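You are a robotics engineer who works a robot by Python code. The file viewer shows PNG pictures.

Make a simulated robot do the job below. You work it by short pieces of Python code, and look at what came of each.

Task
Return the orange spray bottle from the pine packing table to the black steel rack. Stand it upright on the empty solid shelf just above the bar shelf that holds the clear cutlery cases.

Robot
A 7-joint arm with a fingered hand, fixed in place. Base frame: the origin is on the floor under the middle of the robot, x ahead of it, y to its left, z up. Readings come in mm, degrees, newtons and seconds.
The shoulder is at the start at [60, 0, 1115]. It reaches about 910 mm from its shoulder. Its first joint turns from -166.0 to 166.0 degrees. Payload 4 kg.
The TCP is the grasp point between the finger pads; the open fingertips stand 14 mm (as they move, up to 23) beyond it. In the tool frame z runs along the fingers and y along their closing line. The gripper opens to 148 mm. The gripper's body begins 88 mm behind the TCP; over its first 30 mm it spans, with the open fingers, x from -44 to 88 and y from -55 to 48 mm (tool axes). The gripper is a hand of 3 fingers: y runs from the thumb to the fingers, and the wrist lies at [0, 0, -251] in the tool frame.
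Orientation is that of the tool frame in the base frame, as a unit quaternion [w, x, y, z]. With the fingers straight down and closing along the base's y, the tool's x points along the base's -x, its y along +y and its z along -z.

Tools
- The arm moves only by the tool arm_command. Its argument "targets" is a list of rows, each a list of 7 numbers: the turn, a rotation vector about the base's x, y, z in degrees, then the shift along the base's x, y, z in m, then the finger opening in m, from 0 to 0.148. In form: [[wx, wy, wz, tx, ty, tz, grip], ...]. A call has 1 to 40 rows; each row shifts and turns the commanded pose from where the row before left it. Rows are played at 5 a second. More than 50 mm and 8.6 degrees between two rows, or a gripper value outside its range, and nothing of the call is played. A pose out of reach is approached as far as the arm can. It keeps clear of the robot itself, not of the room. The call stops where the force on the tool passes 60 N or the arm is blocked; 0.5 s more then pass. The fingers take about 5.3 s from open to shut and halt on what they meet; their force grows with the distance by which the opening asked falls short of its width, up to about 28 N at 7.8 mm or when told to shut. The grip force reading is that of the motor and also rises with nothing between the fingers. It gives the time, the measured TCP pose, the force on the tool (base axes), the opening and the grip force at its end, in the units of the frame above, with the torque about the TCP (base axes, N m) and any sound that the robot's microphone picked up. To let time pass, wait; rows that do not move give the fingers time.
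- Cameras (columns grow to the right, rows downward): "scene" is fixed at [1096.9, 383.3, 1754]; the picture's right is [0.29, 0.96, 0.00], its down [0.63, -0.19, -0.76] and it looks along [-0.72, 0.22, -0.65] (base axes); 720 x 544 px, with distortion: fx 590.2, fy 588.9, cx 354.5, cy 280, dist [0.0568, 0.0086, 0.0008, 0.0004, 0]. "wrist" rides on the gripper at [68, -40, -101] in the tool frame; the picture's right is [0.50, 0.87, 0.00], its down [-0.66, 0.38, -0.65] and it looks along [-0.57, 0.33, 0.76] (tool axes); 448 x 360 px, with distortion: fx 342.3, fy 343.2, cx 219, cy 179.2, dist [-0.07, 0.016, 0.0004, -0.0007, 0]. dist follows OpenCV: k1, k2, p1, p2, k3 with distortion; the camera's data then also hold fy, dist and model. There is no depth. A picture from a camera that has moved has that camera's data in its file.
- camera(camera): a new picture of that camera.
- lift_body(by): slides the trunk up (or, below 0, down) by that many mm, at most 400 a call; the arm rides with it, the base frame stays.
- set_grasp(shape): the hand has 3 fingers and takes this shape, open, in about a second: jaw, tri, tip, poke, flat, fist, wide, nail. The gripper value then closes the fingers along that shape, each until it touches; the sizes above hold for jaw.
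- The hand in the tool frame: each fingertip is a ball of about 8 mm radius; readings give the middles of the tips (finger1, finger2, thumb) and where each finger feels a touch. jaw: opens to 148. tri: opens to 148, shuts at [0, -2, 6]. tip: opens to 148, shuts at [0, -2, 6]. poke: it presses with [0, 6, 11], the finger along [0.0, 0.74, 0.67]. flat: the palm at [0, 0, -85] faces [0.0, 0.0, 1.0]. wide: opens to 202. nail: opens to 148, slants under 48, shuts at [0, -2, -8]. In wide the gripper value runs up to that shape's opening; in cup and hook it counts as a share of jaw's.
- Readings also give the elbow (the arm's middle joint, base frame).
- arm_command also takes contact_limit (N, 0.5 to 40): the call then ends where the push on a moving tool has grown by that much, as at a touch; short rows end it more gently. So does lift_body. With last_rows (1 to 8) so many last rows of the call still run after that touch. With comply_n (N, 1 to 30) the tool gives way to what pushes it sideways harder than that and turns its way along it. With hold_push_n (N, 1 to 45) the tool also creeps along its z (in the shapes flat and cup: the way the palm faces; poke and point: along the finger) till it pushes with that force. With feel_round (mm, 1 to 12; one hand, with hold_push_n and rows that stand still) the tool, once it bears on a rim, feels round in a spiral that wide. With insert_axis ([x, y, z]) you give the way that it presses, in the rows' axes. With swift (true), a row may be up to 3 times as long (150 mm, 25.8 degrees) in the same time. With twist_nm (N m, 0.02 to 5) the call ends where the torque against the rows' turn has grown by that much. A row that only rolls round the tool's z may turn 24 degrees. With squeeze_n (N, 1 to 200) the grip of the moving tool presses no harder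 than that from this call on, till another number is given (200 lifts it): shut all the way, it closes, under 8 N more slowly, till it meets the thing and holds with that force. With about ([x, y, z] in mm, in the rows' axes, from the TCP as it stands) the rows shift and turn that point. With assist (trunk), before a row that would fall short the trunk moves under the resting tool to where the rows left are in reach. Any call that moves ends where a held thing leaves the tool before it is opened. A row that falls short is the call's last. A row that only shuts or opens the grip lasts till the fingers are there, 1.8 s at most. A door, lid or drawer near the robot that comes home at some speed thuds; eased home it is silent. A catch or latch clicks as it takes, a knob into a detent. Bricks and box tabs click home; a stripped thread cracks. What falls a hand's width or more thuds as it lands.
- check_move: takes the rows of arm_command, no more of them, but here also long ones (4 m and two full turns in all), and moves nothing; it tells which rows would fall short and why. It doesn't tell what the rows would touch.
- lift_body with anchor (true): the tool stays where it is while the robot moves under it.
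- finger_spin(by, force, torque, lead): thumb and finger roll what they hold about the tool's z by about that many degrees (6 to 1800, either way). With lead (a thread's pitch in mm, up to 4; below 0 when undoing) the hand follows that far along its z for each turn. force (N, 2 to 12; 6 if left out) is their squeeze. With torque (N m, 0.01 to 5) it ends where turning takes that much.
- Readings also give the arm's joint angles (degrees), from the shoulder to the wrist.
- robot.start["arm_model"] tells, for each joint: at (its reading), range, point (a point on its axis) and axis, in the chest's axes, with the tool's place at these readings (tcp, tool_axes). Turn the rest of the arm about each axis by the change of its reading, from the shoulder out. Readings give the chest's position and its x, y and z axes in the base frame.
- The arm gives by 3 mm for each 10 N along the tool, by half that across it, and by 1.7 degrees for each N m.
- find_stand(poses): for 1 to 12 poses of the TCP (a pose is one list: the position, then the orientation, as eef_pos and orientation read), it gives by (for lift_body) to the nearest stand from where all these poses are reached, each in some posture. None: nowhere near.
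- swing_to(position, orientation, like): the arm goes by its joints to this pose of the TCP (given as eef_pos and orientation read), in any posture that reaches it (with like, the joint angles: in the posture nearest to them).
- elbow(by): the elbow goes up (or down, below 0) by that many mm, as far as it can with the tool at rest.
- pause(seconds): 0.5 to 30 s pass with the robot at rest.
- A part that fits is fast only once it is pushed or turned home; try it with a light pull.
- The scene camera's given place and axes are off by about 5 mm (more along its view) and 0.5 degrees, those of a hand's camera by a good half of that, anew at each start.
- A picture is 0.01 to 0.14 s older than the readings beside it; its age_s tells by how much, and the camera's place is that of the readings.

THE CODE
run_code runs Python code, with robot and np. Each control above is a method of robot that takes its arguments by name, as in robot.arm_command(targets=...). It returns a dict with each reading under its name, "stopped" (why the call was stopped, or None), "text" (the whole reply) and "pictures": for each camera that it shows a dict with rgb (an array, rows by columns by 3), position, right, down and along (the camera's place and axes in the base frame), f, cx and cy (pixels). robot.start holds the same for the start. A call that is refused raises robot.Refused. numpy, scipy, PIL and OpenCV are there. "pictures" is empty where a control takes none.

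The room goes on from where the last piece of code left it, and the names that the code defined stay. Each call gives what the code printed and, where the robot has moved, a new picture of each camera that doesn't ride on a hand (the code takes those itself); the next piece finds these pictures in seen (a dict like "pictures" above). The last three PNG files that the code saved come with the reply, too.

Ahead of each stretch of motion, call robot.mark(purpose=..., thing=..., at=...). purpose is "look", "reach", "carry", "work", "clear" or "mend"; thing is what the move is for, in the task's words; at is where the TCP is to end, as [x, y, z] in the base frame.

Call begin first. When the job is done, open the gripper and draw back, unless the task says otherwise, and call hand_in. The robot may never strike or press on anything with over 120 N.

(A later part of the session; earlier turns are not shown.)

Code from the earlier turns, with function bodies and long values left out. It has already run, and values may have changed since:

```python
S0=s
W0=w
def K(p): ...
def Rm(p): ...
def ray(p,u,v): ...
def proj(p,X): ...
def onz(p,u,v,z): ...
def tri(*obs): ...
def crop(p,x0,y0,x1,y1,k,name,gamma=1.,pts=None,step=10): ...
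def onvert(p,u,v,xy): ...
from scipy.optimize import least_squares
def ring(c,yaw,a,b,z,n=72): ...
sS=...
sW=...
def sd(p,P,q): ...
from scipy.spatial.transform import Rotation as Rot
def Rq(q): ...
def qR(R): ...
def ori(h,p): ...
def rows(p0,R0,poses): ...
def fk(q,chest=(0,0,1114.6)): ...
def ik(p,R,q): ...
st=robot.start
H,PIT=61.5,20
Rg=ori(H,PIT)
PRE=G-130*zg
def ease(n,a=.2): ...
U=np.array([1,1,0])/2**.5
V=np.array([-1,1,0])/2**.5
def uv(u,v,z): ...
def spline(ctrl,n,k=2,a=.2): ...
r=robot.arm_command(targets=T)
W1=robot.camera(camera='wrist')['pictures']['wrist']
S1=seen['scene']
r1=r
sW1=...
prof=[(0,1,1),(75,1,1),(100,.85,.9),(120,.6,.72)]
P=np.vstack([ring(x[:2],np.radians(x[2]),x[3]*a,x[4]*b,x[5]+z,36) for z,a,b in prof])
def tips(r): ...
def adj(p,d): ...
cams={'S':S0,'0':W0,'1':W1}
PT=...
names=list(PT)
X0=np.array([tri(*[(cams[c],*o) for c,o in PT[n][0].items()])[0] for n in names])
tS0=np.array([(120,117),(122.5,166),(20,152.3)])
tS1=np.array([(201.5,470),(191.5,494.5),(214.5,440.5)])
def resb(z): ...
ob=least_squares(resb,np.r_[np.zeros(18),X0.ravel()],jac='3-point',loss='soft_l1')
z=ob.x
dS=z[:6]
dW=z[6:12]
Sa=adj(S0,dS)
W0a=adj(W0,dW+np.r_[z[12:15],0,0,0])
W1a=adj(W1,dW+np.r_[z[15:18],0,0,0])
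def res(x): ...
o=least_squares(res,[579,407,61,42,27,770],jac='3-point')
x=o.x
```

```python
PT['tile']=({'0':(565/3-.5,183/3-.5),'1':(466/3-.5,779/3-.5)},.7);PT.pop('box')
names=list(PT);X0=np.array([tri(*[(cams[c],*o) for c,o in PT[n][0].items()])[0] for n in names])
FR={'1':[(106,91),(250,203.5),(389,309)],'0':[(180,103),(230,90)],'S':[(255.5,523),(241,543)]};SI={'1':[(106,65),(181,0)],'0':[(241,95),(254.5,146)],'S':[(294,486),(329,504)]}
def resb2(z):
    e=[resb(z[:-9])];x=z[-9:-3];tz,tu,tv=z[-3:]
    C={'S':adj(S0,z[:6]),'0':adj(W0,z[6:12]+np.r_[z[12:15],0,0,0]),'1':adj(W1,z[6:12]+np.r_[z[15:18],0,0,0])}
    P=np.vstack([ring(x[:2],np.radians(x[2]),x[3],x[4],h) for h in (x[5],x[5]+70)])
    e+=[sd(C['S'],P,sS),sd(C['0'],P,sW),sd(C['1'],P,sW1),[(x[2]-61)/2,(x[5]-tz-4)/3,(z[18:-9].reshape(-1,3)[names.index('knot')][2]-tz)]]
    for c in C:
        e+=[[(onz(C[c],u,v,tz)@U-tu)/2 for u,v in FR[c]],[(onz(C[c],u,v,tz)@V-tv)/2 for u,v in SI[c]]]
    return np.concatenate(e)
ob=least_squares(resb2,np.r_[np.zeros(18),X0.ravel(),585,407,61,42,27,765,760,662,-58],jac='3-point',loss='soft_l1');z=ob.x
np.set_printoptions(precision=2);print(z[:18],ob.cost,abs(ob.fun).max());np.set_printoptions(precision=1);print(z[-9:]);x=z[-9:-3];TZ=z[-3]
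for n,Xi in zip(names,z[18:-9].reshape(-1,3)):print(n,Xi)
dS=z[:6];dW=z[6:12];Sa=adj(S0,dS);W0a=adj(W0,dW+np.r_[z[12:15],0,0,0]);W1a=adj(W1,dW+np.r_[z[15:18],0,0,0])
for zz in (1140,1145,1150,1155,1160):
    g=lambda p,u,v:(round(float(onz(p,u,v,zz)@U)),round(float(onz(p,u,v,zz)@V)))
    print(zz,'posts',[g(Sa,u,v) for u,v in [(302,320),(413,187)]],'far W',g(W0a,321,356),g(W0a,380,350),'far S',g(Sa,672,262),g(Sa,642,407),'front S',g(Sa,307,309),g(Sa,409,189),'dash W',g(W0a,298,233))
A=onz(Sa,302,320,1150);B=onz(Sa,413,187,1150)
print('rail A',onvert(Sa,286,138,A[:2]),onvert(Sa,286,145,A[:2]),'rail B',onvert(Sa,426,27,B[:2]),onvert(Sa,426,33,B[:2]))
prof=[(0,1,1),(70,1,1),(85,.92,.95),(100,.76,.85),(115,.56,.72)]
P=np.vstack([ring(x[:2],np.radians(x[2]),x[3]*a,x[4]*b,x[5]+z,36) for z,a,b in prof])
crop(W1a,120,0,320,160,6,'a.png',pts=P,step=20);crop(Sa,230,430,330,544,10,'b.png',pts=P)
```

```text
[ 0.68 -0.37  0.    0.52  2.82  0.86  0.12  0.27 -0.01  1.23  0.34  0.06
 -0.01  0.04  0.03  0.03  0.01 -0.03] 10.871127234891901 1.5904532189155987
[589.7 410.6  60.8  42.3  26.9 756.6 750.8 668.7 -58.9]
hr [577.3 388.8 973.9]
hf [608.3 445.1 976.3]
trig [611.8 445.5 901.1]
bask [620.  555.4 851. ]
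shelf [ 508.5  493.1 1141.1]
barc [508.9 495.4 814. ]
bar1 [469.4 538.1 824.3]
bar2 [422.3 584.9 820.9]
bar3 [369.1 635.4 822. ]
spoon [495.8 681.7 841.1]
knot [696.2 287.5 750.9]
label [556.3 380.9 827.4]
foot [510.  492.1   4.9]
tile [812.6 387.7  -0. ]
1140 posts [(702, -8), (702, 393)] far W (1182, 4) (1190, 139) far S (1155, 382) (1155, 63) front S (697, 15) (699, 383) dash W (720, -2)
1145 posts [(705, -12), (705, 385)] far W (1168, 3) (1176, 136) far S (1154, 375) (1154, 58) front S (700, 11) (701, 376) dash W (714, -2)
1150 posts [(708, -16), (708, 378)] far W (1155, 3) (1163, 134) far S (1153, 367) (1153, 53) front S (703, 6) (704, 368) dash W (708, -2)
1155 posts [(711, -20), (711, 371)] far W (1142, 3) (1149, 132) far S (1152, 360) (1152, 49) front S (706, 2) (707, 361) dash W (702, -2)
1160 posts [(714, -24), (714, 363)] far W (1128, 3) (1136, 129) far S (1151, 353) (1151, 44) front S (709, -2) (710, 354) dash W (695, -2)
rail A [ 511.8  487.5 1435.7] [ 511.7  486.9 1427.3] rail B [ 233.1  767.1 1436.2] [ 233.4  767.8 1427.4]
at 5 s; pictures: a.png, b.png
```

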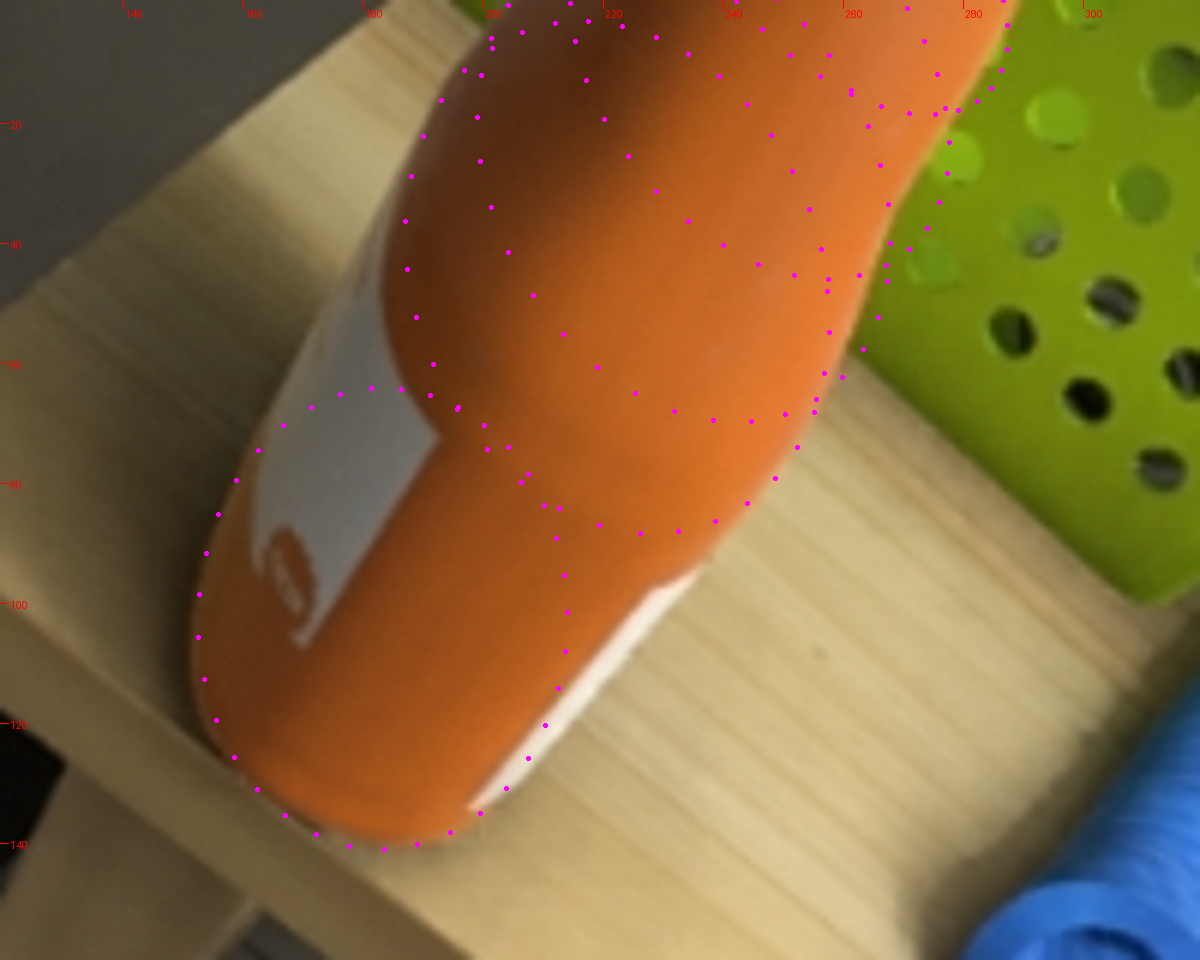

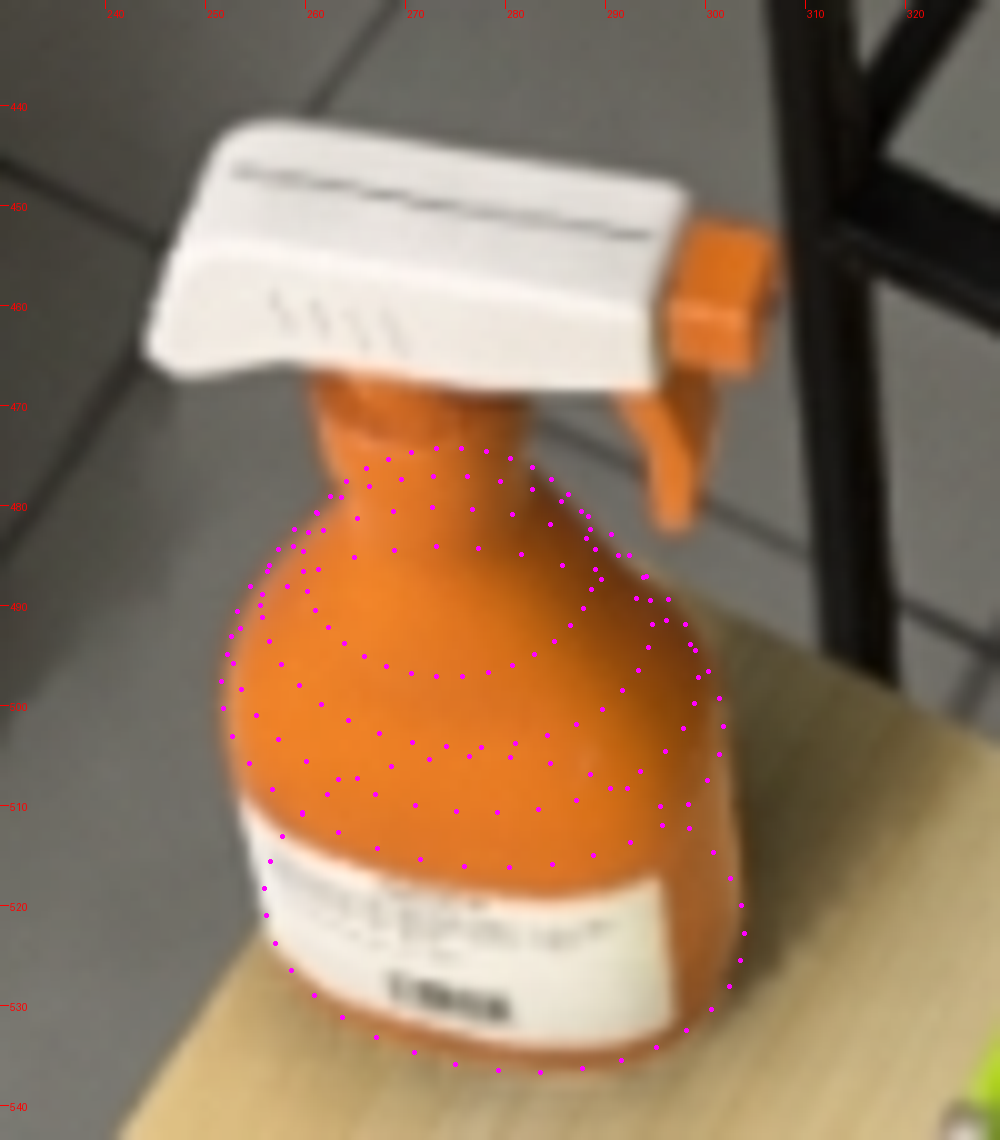

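```python
H=61.;Rprev=Rg;Rg=ori(H,PIT);hd=np.array([np.cos(np.radians(H)),np.sin(np.radians(H)),0]);yd=Rg.apply([0,1,0])
C=np.array([x[0],x[1],0]);G=C-4*hd+10.5*yd+[0,0,811]
ctrl=[[*PRE,.092],[*(C-90*hd+13*yd+[0,0,852]),.108],[*(C-40*hd+13.5*yd+[0,0,830]),.104],[*(C-12*hd+13*yd+[0,0,818]),.100],[*G,.092]]
poses=[(c[:3],Rg,c[3]) for c in spline(ctrl,12,a=.3)]
T=rows(PRE,Rprev,poses)
for p,R,g in poses:print(p,round(g,3))
robot.mark(purpose='reach',thing='orange spray bottle',at=[float(a) for a in G])
r=robot.arm_command(targets=T);print(r['text']);print(tips(r))
W2=adj(robot.camera(camera='wrist')['pictures']['wrist'],dW)
crop(W2,0,0,448,360,3,'a.png',pts=P,step=20)
S2=adj(r['pictures']['scene'],dS);crop(S2,170,400,370,544,6,'b.png')
```

```text
n 12 max turn 0.5 shift 17.1
[522.5 300.9 871.5] 0.093
[527.7 304.7 868.5] 0.095
[536.2 311.3 863.6] 0.098
[547.7 321.1 856.7] 0.102
[558.6 332.1 849.5] 0.105
[568.  344.5 842.5] 0.106
[575.8 358.  835.6] 0.105
[583.4 371.7 828.8] 0.103
[590.6 385.1 822.2] 0.101
[594.8 394.7 816.5] 0.098
[596.5 400.2 812.5] 0.094
[597. 402. 811.] 0.092
t: 7.9
eef_pos: [596.0, 403.2, 813.0]
orientation: [-0.292, 0.705, 0.418, 0.494]
contact_force: [-0.1, 0.8, -1.1]
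torque: [0.01, 0.01, 0.02]
width: 91.0
gripper_force: 0.1
shape: jaw
fingertips: [[46.0, 28.0, 6.0], [-46.7, 27.0, 5.7], [-0.6, -54.9, 6.4]]
joint angles: [-25.6, 70.5, -0.8, 91.3, 138.1, 56.1, -76.6]
elbow: [355.5, 140.5, 1194.6]
joints allow a turn about the tool's z of: [340.0, -130.0]
trunk travel left (down, up): [-550.0, 40.0]
chest position: [0.2, -0.3, 1114.8]
chest axes: [[1.0, 0.0, -0.0001], [0.0, 1.0, -0.0001], [0.0001, 0.0001, 1.0]]
[[630.8 408.5 854.2]
 [614.6 380.9 767.2]
 [550.6 434.7 810.2]]
Traceback (most recent call last):
  File "code13", line 11, in <module>
    S2=adj(r['pictures']['scene'],dS);crop(S2,170,400,370,544,6,'b.png')
           ~~~~~~~~~~~~~^^^^^^^^^
KeyError: 'scene'
at 8 s; pictures: scene, a.png
```

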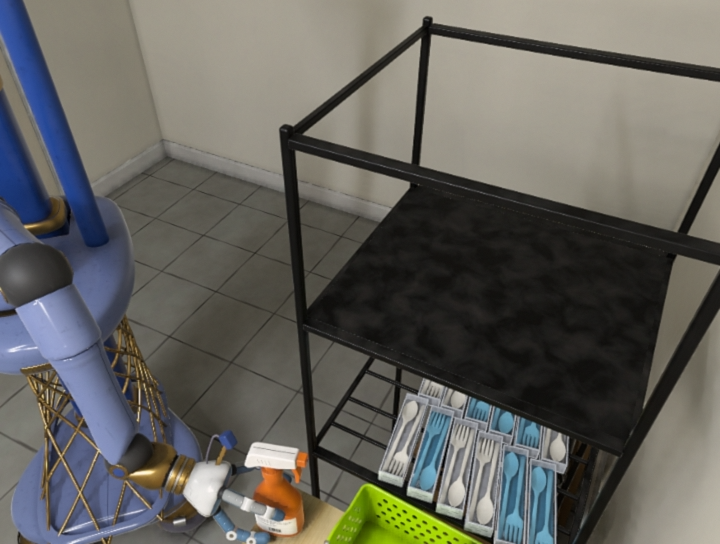

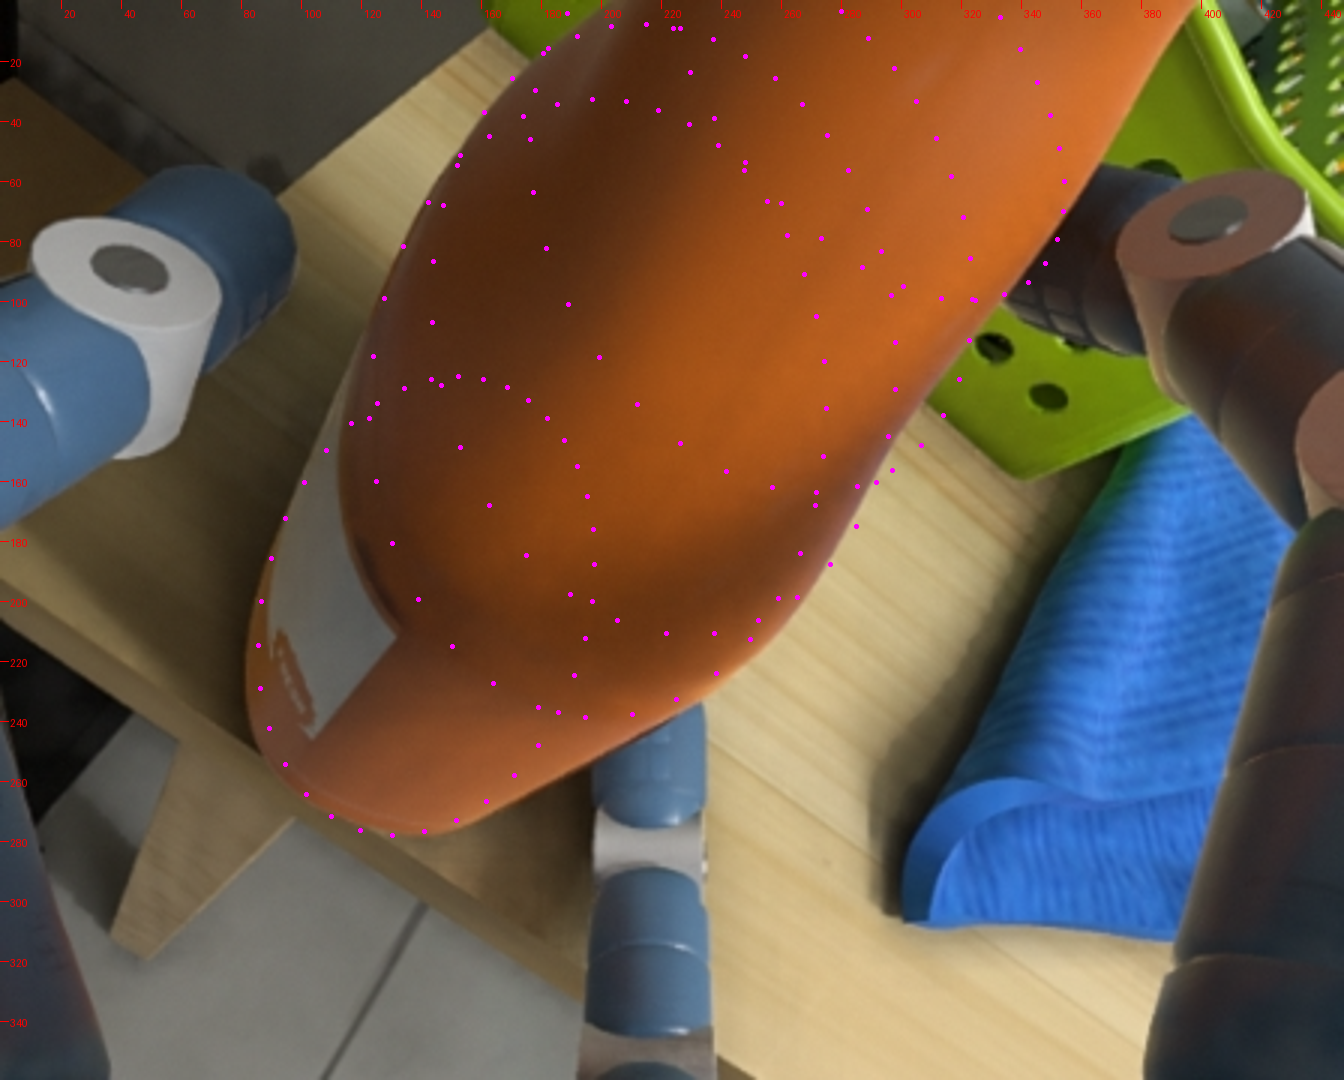

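```python
def snap():
    return adj(robot.camera(camera='scene')['pictures']['scene'],dS),adj(robot.camera(camera='wrist')['pictures']['wrist'],dW)
r=robot.arm_command(targets=[[0,0,0,0,0,0,0.0]],squeeze_n=20);print(r['text']);print(tips(r));rg=r
S3,W3=snap()
crop(W3,0,0,448,360,3,'a.png',pts=P,step=20);crop(S3,170,400,370,544,6,'b.png',pts=np.array([[577.3,388.8,973.9],[608.3,445.1,976.3]]))
```

```text
t: 10.0
eef_pos: [596.5, 402.9, 813.2]
orientation: [-0.29, 0.706, 0.417, 0.494]
contact_force: [1.7, 0.4, 2.3]
mean force: [0.24, 0.15, 0.13]
torque: [-0.03, 0.05, 0.01]
width: 57.5
gripper_force: 19.7
shape: jaw
fingertips: [[19.1, 19.8, 3.2], [-20.8, 18.8, 3.0], [-0.1, -41.5, 6.3]]
touch: [[19.6, 12.8, 3.3], [-20.7, 13.8, 2.8], [-0.4, -37.3, 4.7]]
joint angles: [-25.5, 70.4, -0.8, 91.2, 138.1, 56.1, -76.5]
elbow: [357.7, 142.9, 1194.6]
joints allow a turn about the tool's z of: [340.0, -130.0]
trunk travel left (down, up): [-550.0, 40.0]
chest position: [0.3, -0.3, 1114.9]
chest axes: [[1.0, -0.0001, -0.0002], [0.0001, 1.0, -0.0001], [0.0002, 0.0001, 1.0]]
[[618.4 401.7 830.1]
 [610.9 390.  792.7]
 [563.  428.1 810.8]]
at 10 s; pictures: scene, a.png, b.png
```

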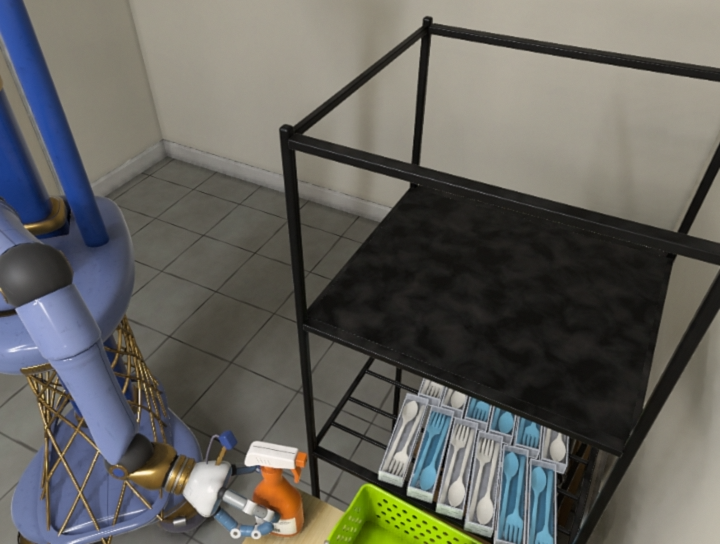

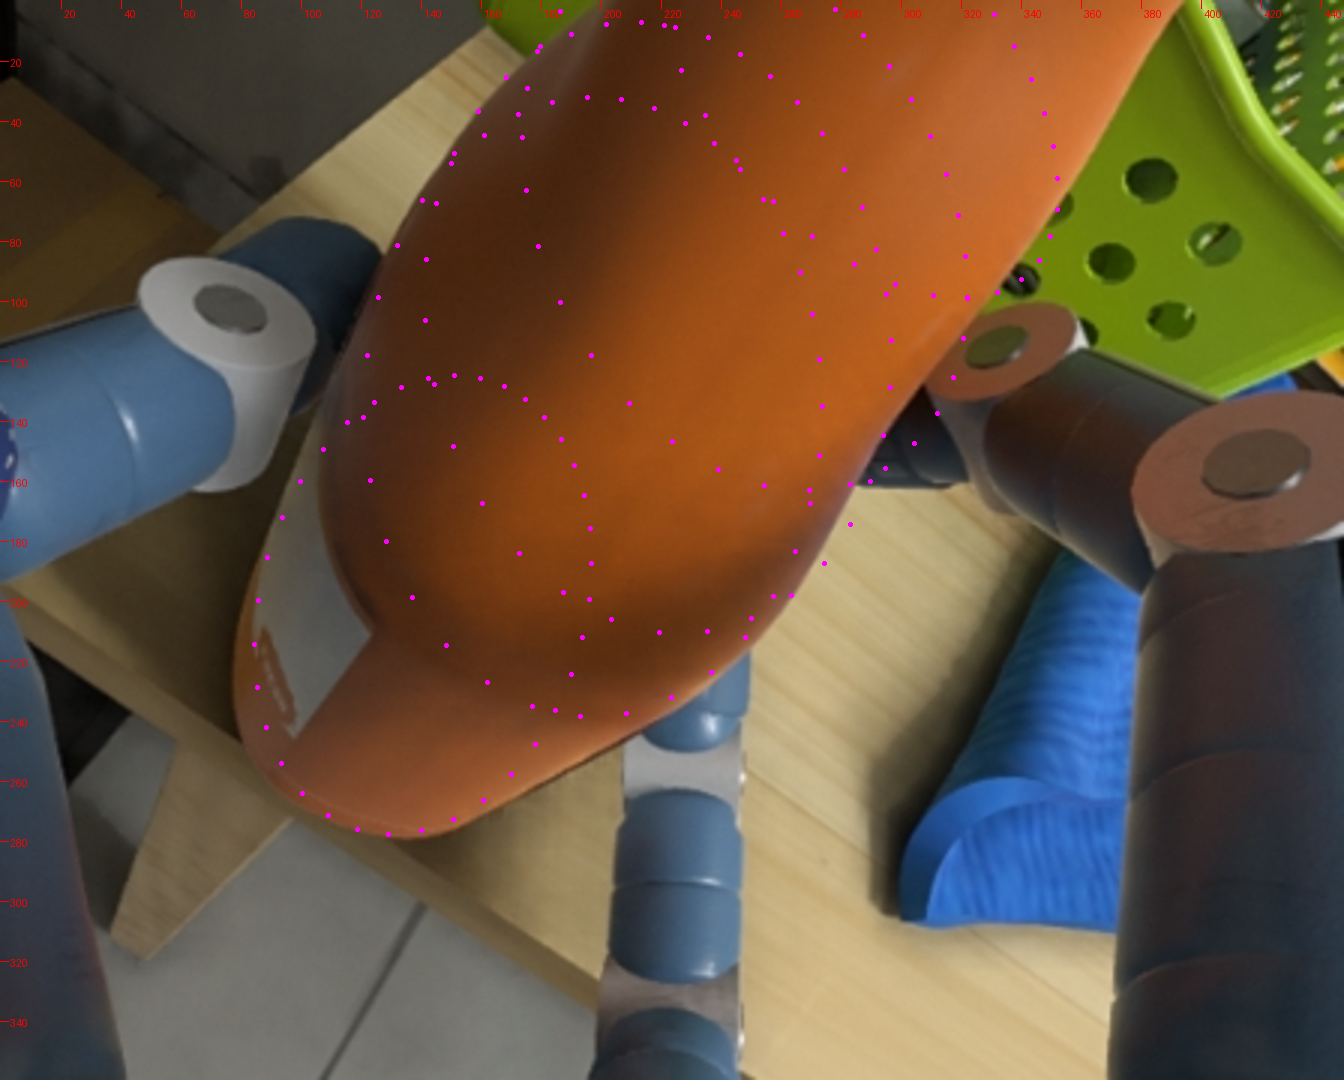

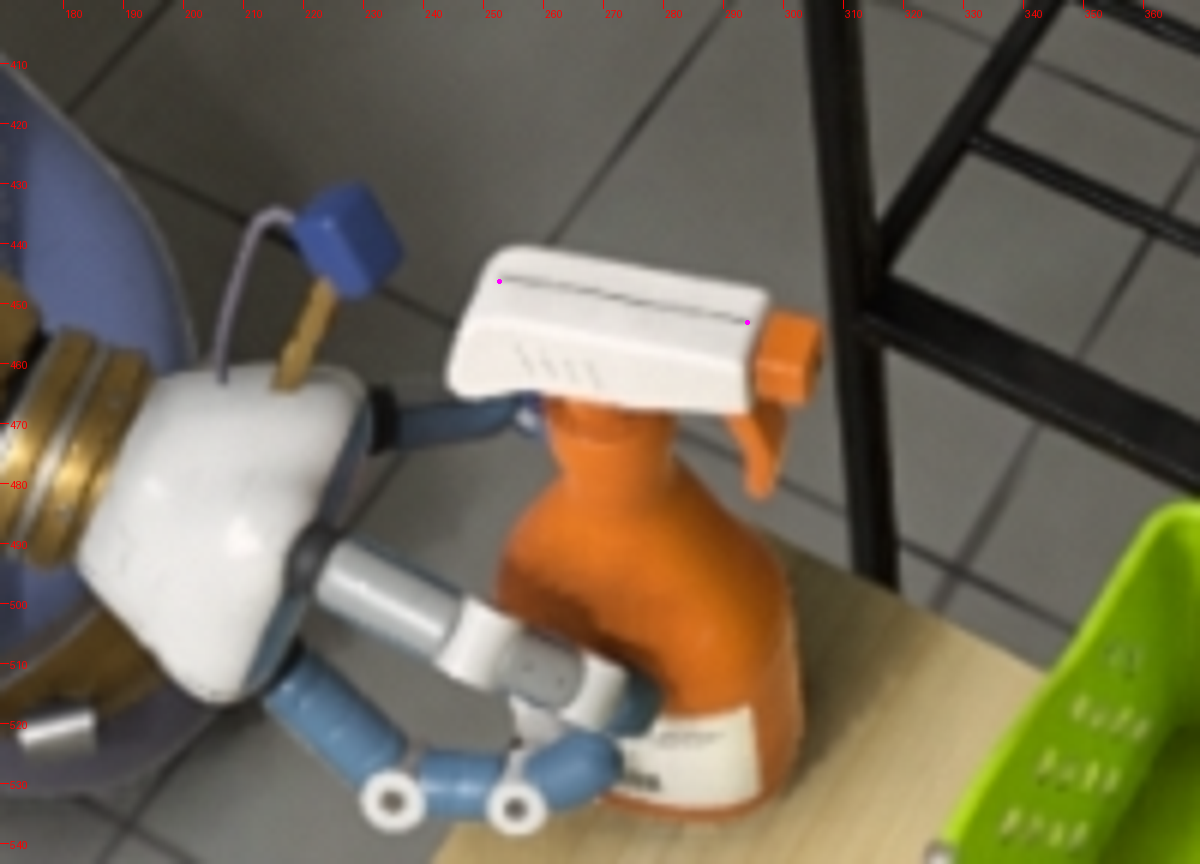

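```python
L1=G+[0,0,45]
T1=rows(G,Rg,[(G+(L1-G)*s,Rg,0) for s in ease(5,.4)])
FRONT=uv(612,115,1235);IN=uv(815,195,1233);HP=76
ctrl=[[*L1,H],[*(L1+[-3,-3,45]),H],[*uv(630,-128,1010),H+2],[*uv(578,-60,1175),H+8],[*uv(580,70,1237),74],[*FRONT,HP]]
cs=spline(ctrl,22);T2=rows(L1,Rg,[(c[:3],ori(c[3],PIT),0) for c in cs]);Rp=ori(HP,PIT)
T3=rows(FRONT,Rp,[(FRONT+(IN-FRONT)*s,Rp,0) for s in ease(10,.3)])
print(robot.check_move(targets=T1+T2+T3)['text'])
for c in cs:
    h=np.array([np.cos(np.radians(c[3])),np.sin(np.radians(c[3])),0]);l=np.array([-h[1],h[0],0]);nz=c[:3]+60*h+11*l;th=c[:3]+58*l
    print(c,'nozzle uv %.0f %.0f thumb uv %.0f %.0f'%(nz@U,nz@V,th@U,th@V))
robot.mark(purpose='carry',thing='orange spray bottle',at=[float(IN[0]),float(IN[1]),1212.])
r=robot.arm_command(targets=T1);print(r['text'])
S4,W4=snap()
crop(W4,0,0,448,360,3,'a.png',pts=P+[0,0,45],step=20);crop(S4,170,380,370,544,6,'b.png',pts=np.array([[577.3,388.8,973.9],[608.3,445.1,976.3]])+[0,0,45])
```

```text
n 5 max turn 0.0 shift 15.0
n 22 max turn 1.2 shift 30.8
n 10 max turn 0.0 shift 31.2
every row is in reach
fingertips at the last pose, as now bent (base frame): [[460.0, 719.0, 1250.0], [456.0, 705.0, 1213.0], [400.0, 730.0, 1231.0]]
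[596.7 401.8 859.5  61. ] nozzle uv 761 -111 thumb uv 690 -82
[595.4 400.7 869.8  61. ] nozzle uv 759 -111 thumb uv 688 -82
[592.1 398.  886.8  61.1] nozzle uv 755 -110 thumb uv 684 -82
[585.3 392.6 909.7  61.3] nozzle uv 746 -109 thumb uv 675 -81
[574.2 384.  937.1  61.7] nozzle uv 732 -107 thumb uv 661 -79
[561.  374.1 963.1  62.1] nozzle uv 715 -104 thumb uv 644 -77
[547.  366.6 989.5  62.7] nozzle uv 700 -99 thumb uv 628 -72
[ 532.9  362.  1016.4   63.5] nozzle uv 686 -91 thumb uv 614 -66
[ 518.8  359.8 1043.7   64.3] nozzle uv 674 -82 thumb uv 602 -58
[ 504.6  359.6 1071.    65.2] nozzle uv 664 -71 thumb uv 591 -48
[ 490.5  361.1 1098.4   66.2] nozzle uv 654 -60 thumb uv 581 -37
[ 475.5  364.8 1125.    67.2] nozzle uv 646 -45 thumb uv 572 -25
[ 459.2  371.7 1150.2   68.3] nozzle uv 638 -28 thumb uv 565 -9
[ 441.6  382.2 1173.1   69.4] nozzle uv 633 -7 thumb uv 559 11
[ 422.8  396.9 1192.5   70.5] nozzle uv 629 17 thumb uv 555 34
[ 403.5  415.4 1207.6   71.6] nozzle uv 628 45 thumb uv 553 60
[ 385.2  437.1 1219.6   72.7] nozzle uv 629 74 thumb uv 555 88
[ 369.5  461.9 1228.8   73.9] nozzle uv 635 104 thumb uv 560 116
[ 359.6  483.8 1233.5   74.8] nozzle uv 643 127 thumb uv 567 138
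[ 354.3  500.4 1235.    75.5] nozzle uv 651 143 thumb uv 575 153
[ 352.1  510.6 1235.1   75.9] nozzle uv 656 152 thumb uv 580 162
[ 351.4  514.1 1235.    76. ] nozzle uv 658 155 thumb uv 582 165
t: 11.5
eef_pos: [598.6, 401.1, 856.0]
orientation: [-0.289, 0.706, 0.417, 0.494]
contact_force: [-0.2, 0.0, -5.1]
torque: [-0.05, -0.07, -0.03]
width: 59.4
gripper_force: 19.3
shape: jaw
fingertips: [[18.9, 16.3, 2.0], [-23.3, 14.6, 3.8], [0.5, -44.7, 6.0]]
touch: [[19.4, 11.5, 3.0], [-23.0, 9.6, 6.0], [-0.4, -40.1, 6.4]]
joint angles: [-25.3, 63.6, -0.8, 95.7, 136.7, 54.3, -74.7]
elbow: [344.5, 133.8, 1230.8]
joints allow a turn about the tool's z of: [330.0, -140.0]
trunk travel left (down, up): [-550.0, 40.0]
chest position: [0.6, 0.0, 1114.8]
chest axes: [[1.0, 0.0, -0.0005], [0.0, 1.0, -0.0004], [0.0005, 0.0004, 1.0]]
at 11 s; pictures: scene, a.png, b.png
```

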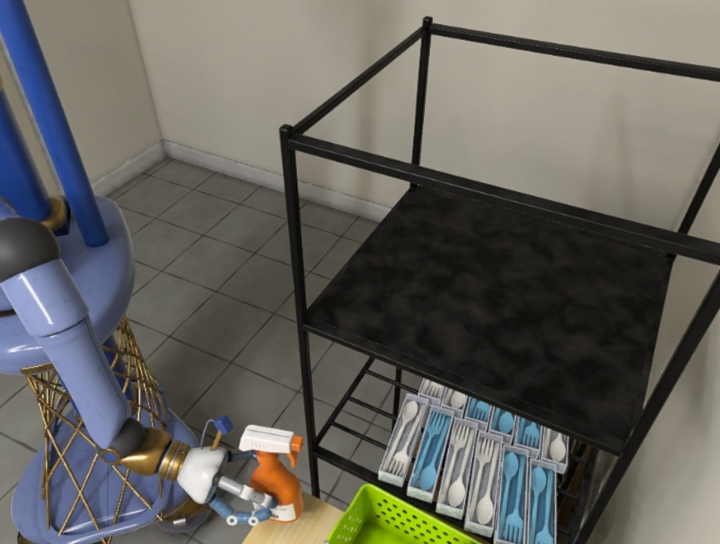

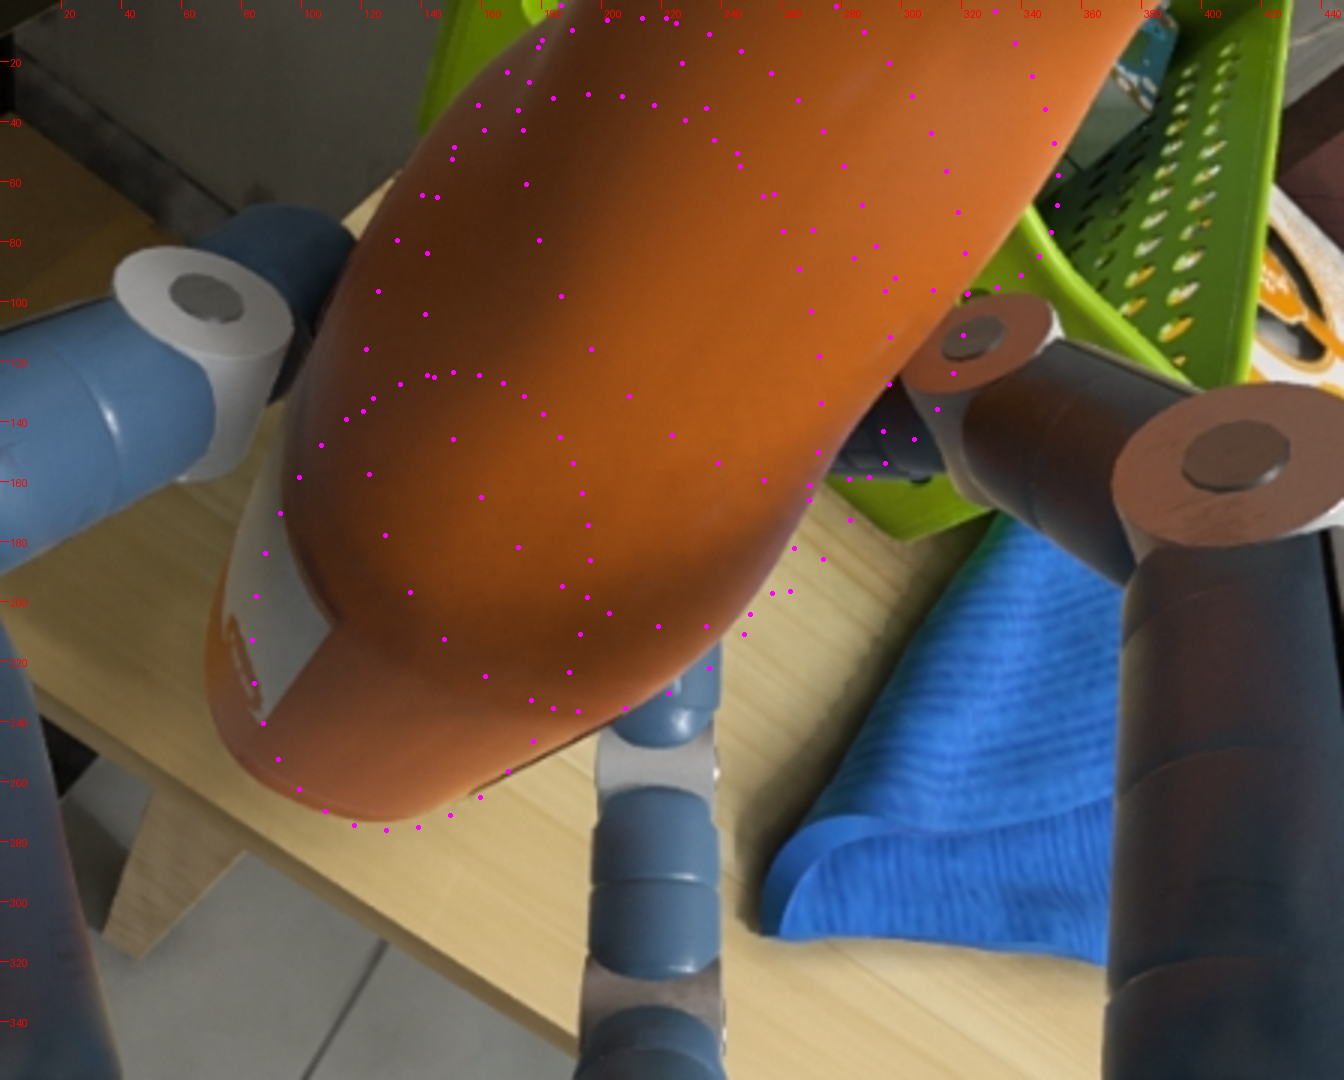

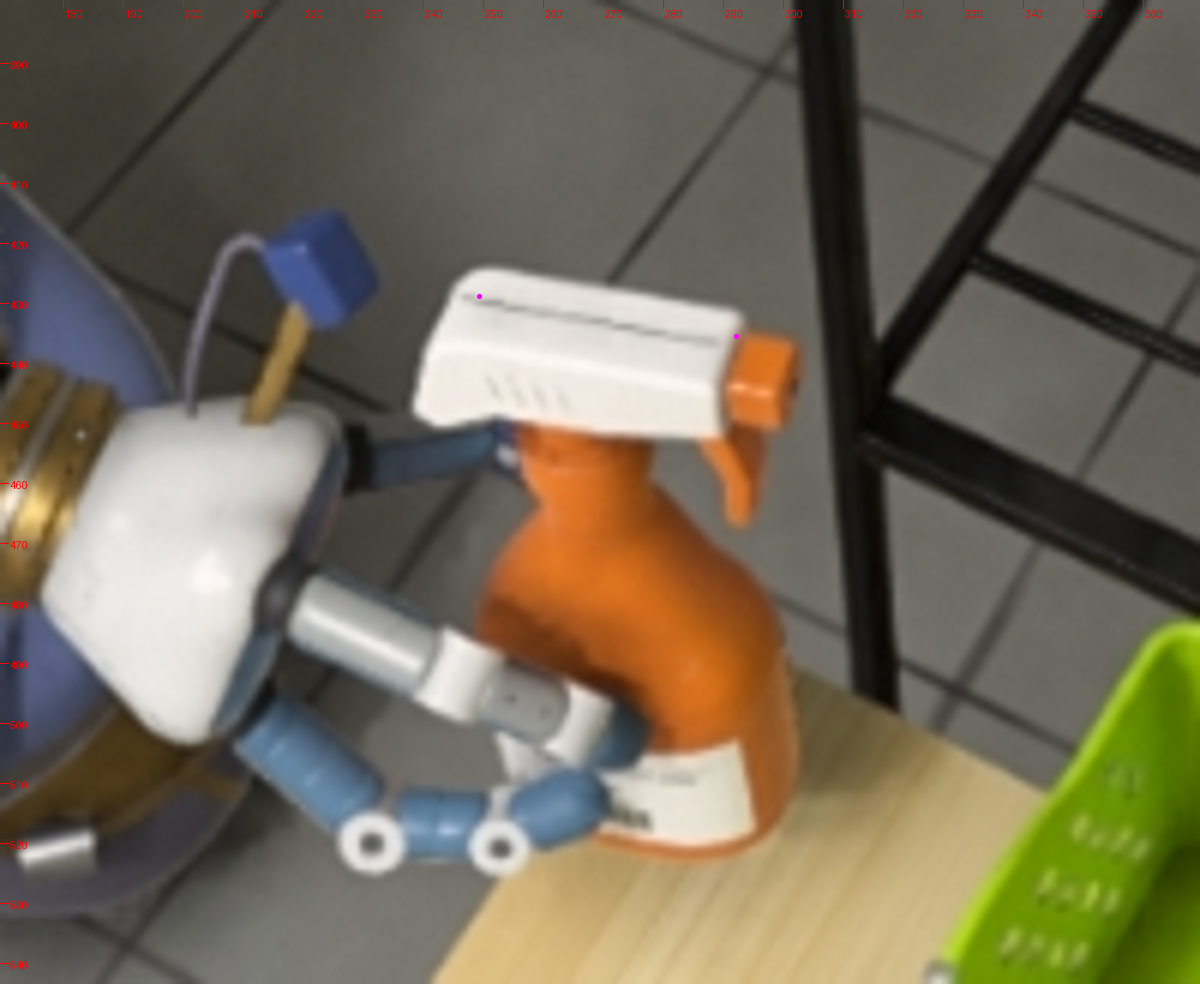

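```python
r4=r
r=robot.arm_command(targets=T2);print(r['text']);r5=r
S5,W5=snap()
HEAD=np.array([[577.3,388.8,973.9],[608.3,445.1,976.3]])
def carried(r,X): return Rq(r['orientation']).apply(Rq(rg['orientation']).inv().apply(X-np.array(rg['eef_pos'])))+r['eef_pos']
edge=np.array([uv(702,v,1150) for v in range(0,380,10)])
crop(W5,0,0,448,360,3,'a.png',pts=np.vstack([carried(r,P),edge]),step=20);crop(S5,200,60,440,300,5,'b.png',pts=carried(r,np.vstack([HEAD,P[:36]])))
print(carried(r,HEAD))
```

```text
t: 16.3
eef_pos: [352.3, 515.3, 1237.2]
orientation: [-0.354, 0.644, 0.504, 0.454]
contact_force: [-0.2, -1.0, -5.9]
torque: [-0.02, -0.07, 0.01]
width: 58.4
gripper_force: 20.1
shape: jaw
fingertips: [[19.0, 16.0, 3.9], [-23.3, 14.6, 3.8], [0.5, -44.7, 6.0]]
touch: [[19.1, 10.5, 3.6], [-23.1, 10.0, 6.1], [-0.6, -40.4, 5.7]]
joint angles: [-36.4, 5.9, 15.1, 113.3, 106.0, 23.3, -27.8]
elbow: [109.2, 48.6, 1447.6]
joints allow a turn about the tool's z of: [200.0, -140.0]
trunk travel left (down, up): [-550.0, 40.0]
chest position: [0.2, 0.0, 1114.8]
chest axes: [[1.0, 0.0, -0.0001], [0.0, 1.0, -0.0004], [0.0001, 0.0004, 1.0]]
[[ 337.3  495.6 1397.7]
 [ 352.6  557.9 1400.6]]
at 16 s; pictures: scene, a.png, b.png
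```

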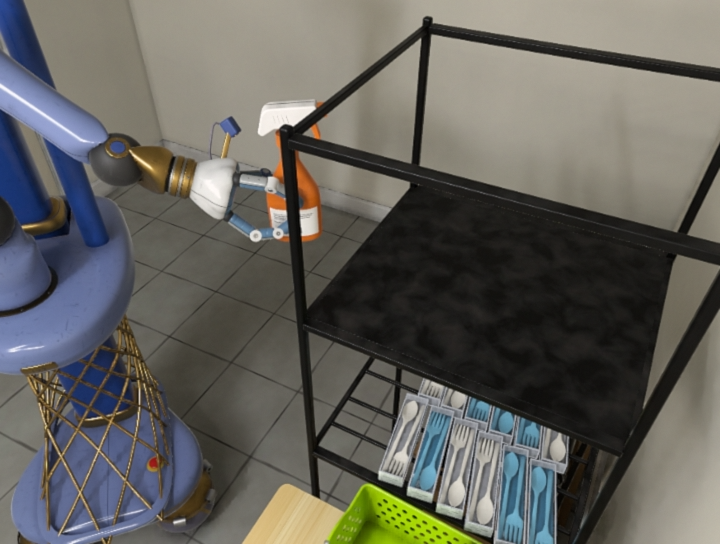

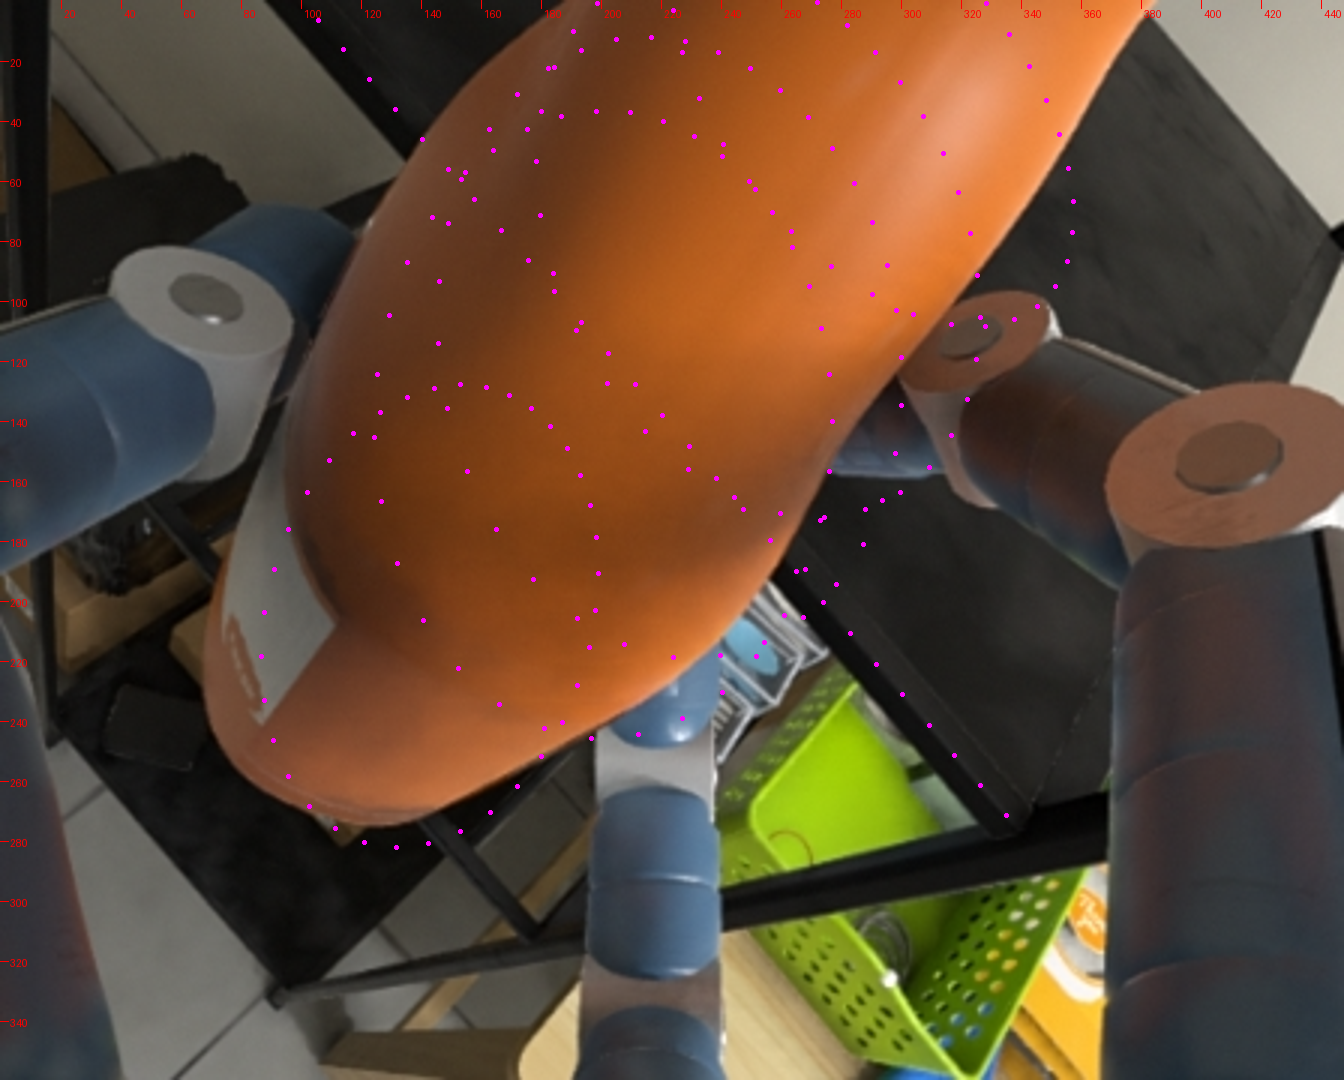

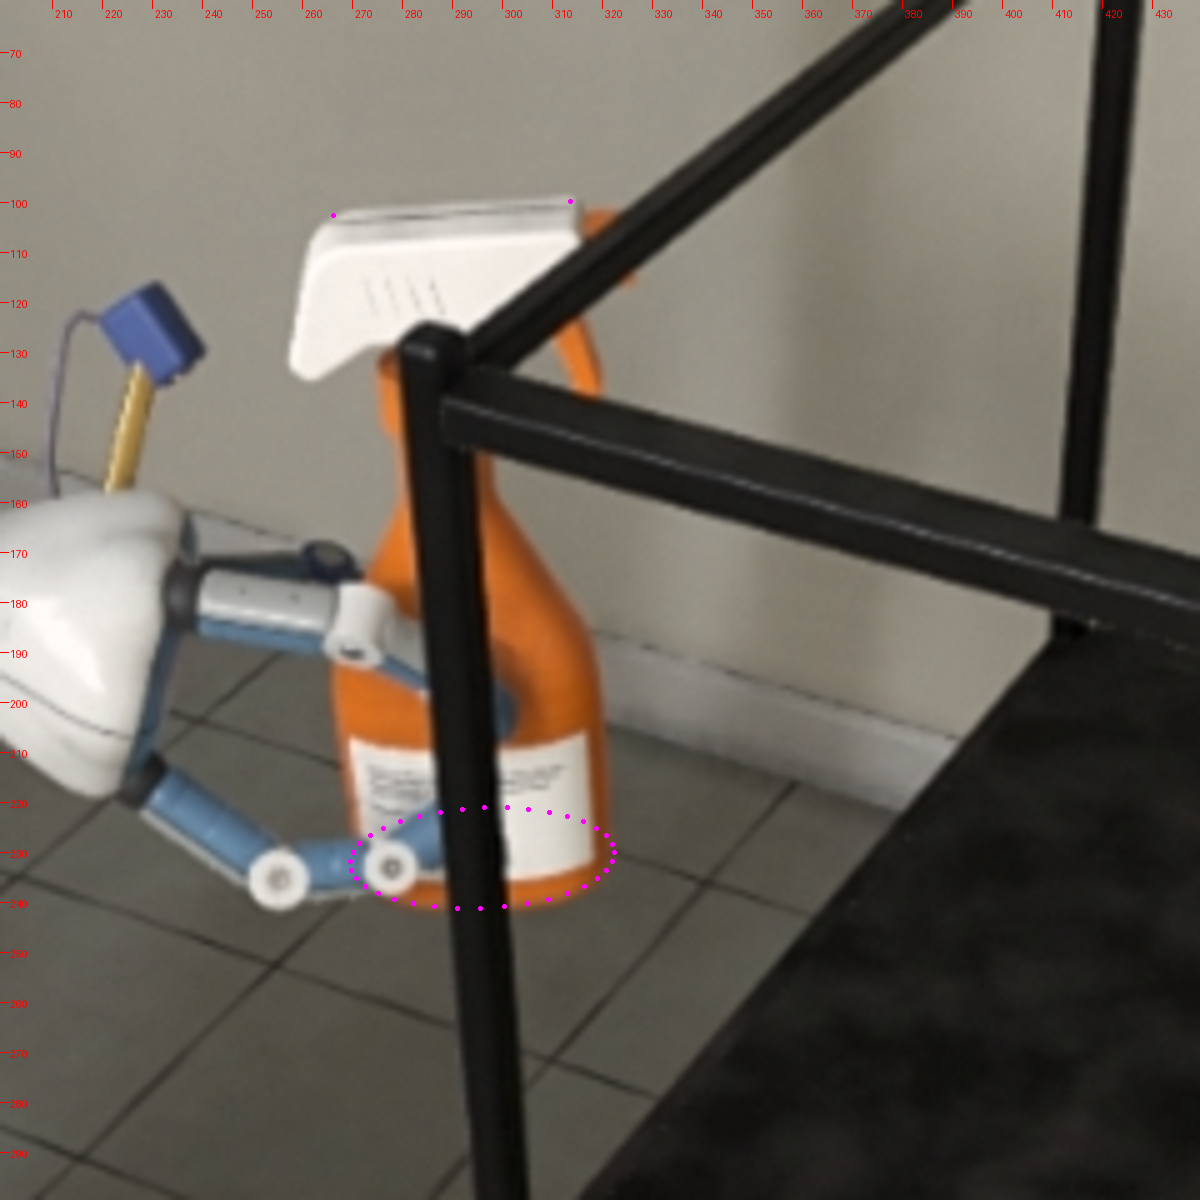

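```python
LOW=uv(815,195,1221)
cs=spline([FRONT,uv(700,150,1233),uv(800,189,1233),LOW],12,a=.3)
r=robot.arm_command(targets=rows(FRONT,Rp,[(c,Rp,0) for c in cs]));print(r['text'])
if r['stopped'] is None and r['contact_force'][2]<-3:
    r=robot.arm_command(targets=[[0,0,0,0,0,-.0015,0]]*11,contact_limit=5);print(r['text'])
S6,W6=snap()
crop(W6,0,0,448,360,3,'a.png',step=20);crop(S6,280,100,520,340,5,'b.png',gamma=.7,pts=carried(r,np.vstack([HEAD,P[:36]])))
```

```text
n 12 max turn 0.0 shift 26.1
t: 19.2
eef_pos: [440.1, 715.2, 1220.7]
orientation: [-0.353, 0.645, 0.505, 0.452]
contact_force: [-0.1, 0.5, -5.7]
torque: [-0.03, -0.12, 0.01]
width: 58.4
gripper_force: 19.8
shape: jaw
fingertips: [[19.0, 16.0, 3.9], [-23.3, 14.6, 3.8], [0.5, -44.7, 6.0]]
touch: [[19.5, 10.4, 3.8], [-22.6, 10.1, 5.8], [-0.8, -40.4, 5.7]]
joint angles: [-56.1, 43.5, 0.6, 57.8, 62.5, 20.5, 21.8]
elbow: [205.5, 213.4, 1335.7]
joints allow a turn about the tool's z of: [150.0, -270.0]
trunk travel left (down, up): [-550.0, 40.0]
chest position: [0.2, 1.0, 1115.8]
chest axes: [[1.0, 0.0, -0.0003], [0.0, 1.0, -0.0007], [0.0003, 0.0007, 1.0]]
t: 21.3
eef_pos: [437.6, 714.7, 1213.2]
orientation: [-0.353, 0.645, 0.503, 0.454]
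contact_force: [-0.1, 1.4, -3.1]
torque: [-0.03, -0.04, -0.01]
width: 58.8
gripper_force: 19.9
shape: jaw
fingertips: [[19.8, 15.1, 4.0], [-21.9, 14.9, 4.2], [0.5, -44.7, 6.0]]
touch: [[20.3, 10.2, 4.1], [-21.9, 9.9, 5.9], [-0.2, -40.8, 5.6]]
joint angles: [-55.1, 43.4, 2.9, 59.5, 63.9, 18.9, 18.8]
elbow: [206.1, 209.3, 1335.8]
joints allow a turn about the tool's z of: [160.0, -280.0]
trunk travel left (down, up): [-551.0, 39.0]
chest position: [0.1, 0.9, 1115.8]
chest axes: [[1.0, 0.0, -0.0002], [0.0, 1.0, -0.0005], [0.0002, 0.0005, 1.0]]
stopped in row 8: the force on the tool changed by as much as was asked; the commanded pose now lies on the row's line, as far along as the tool got
at 21 s; pictures: scene, a.png, b.png
```

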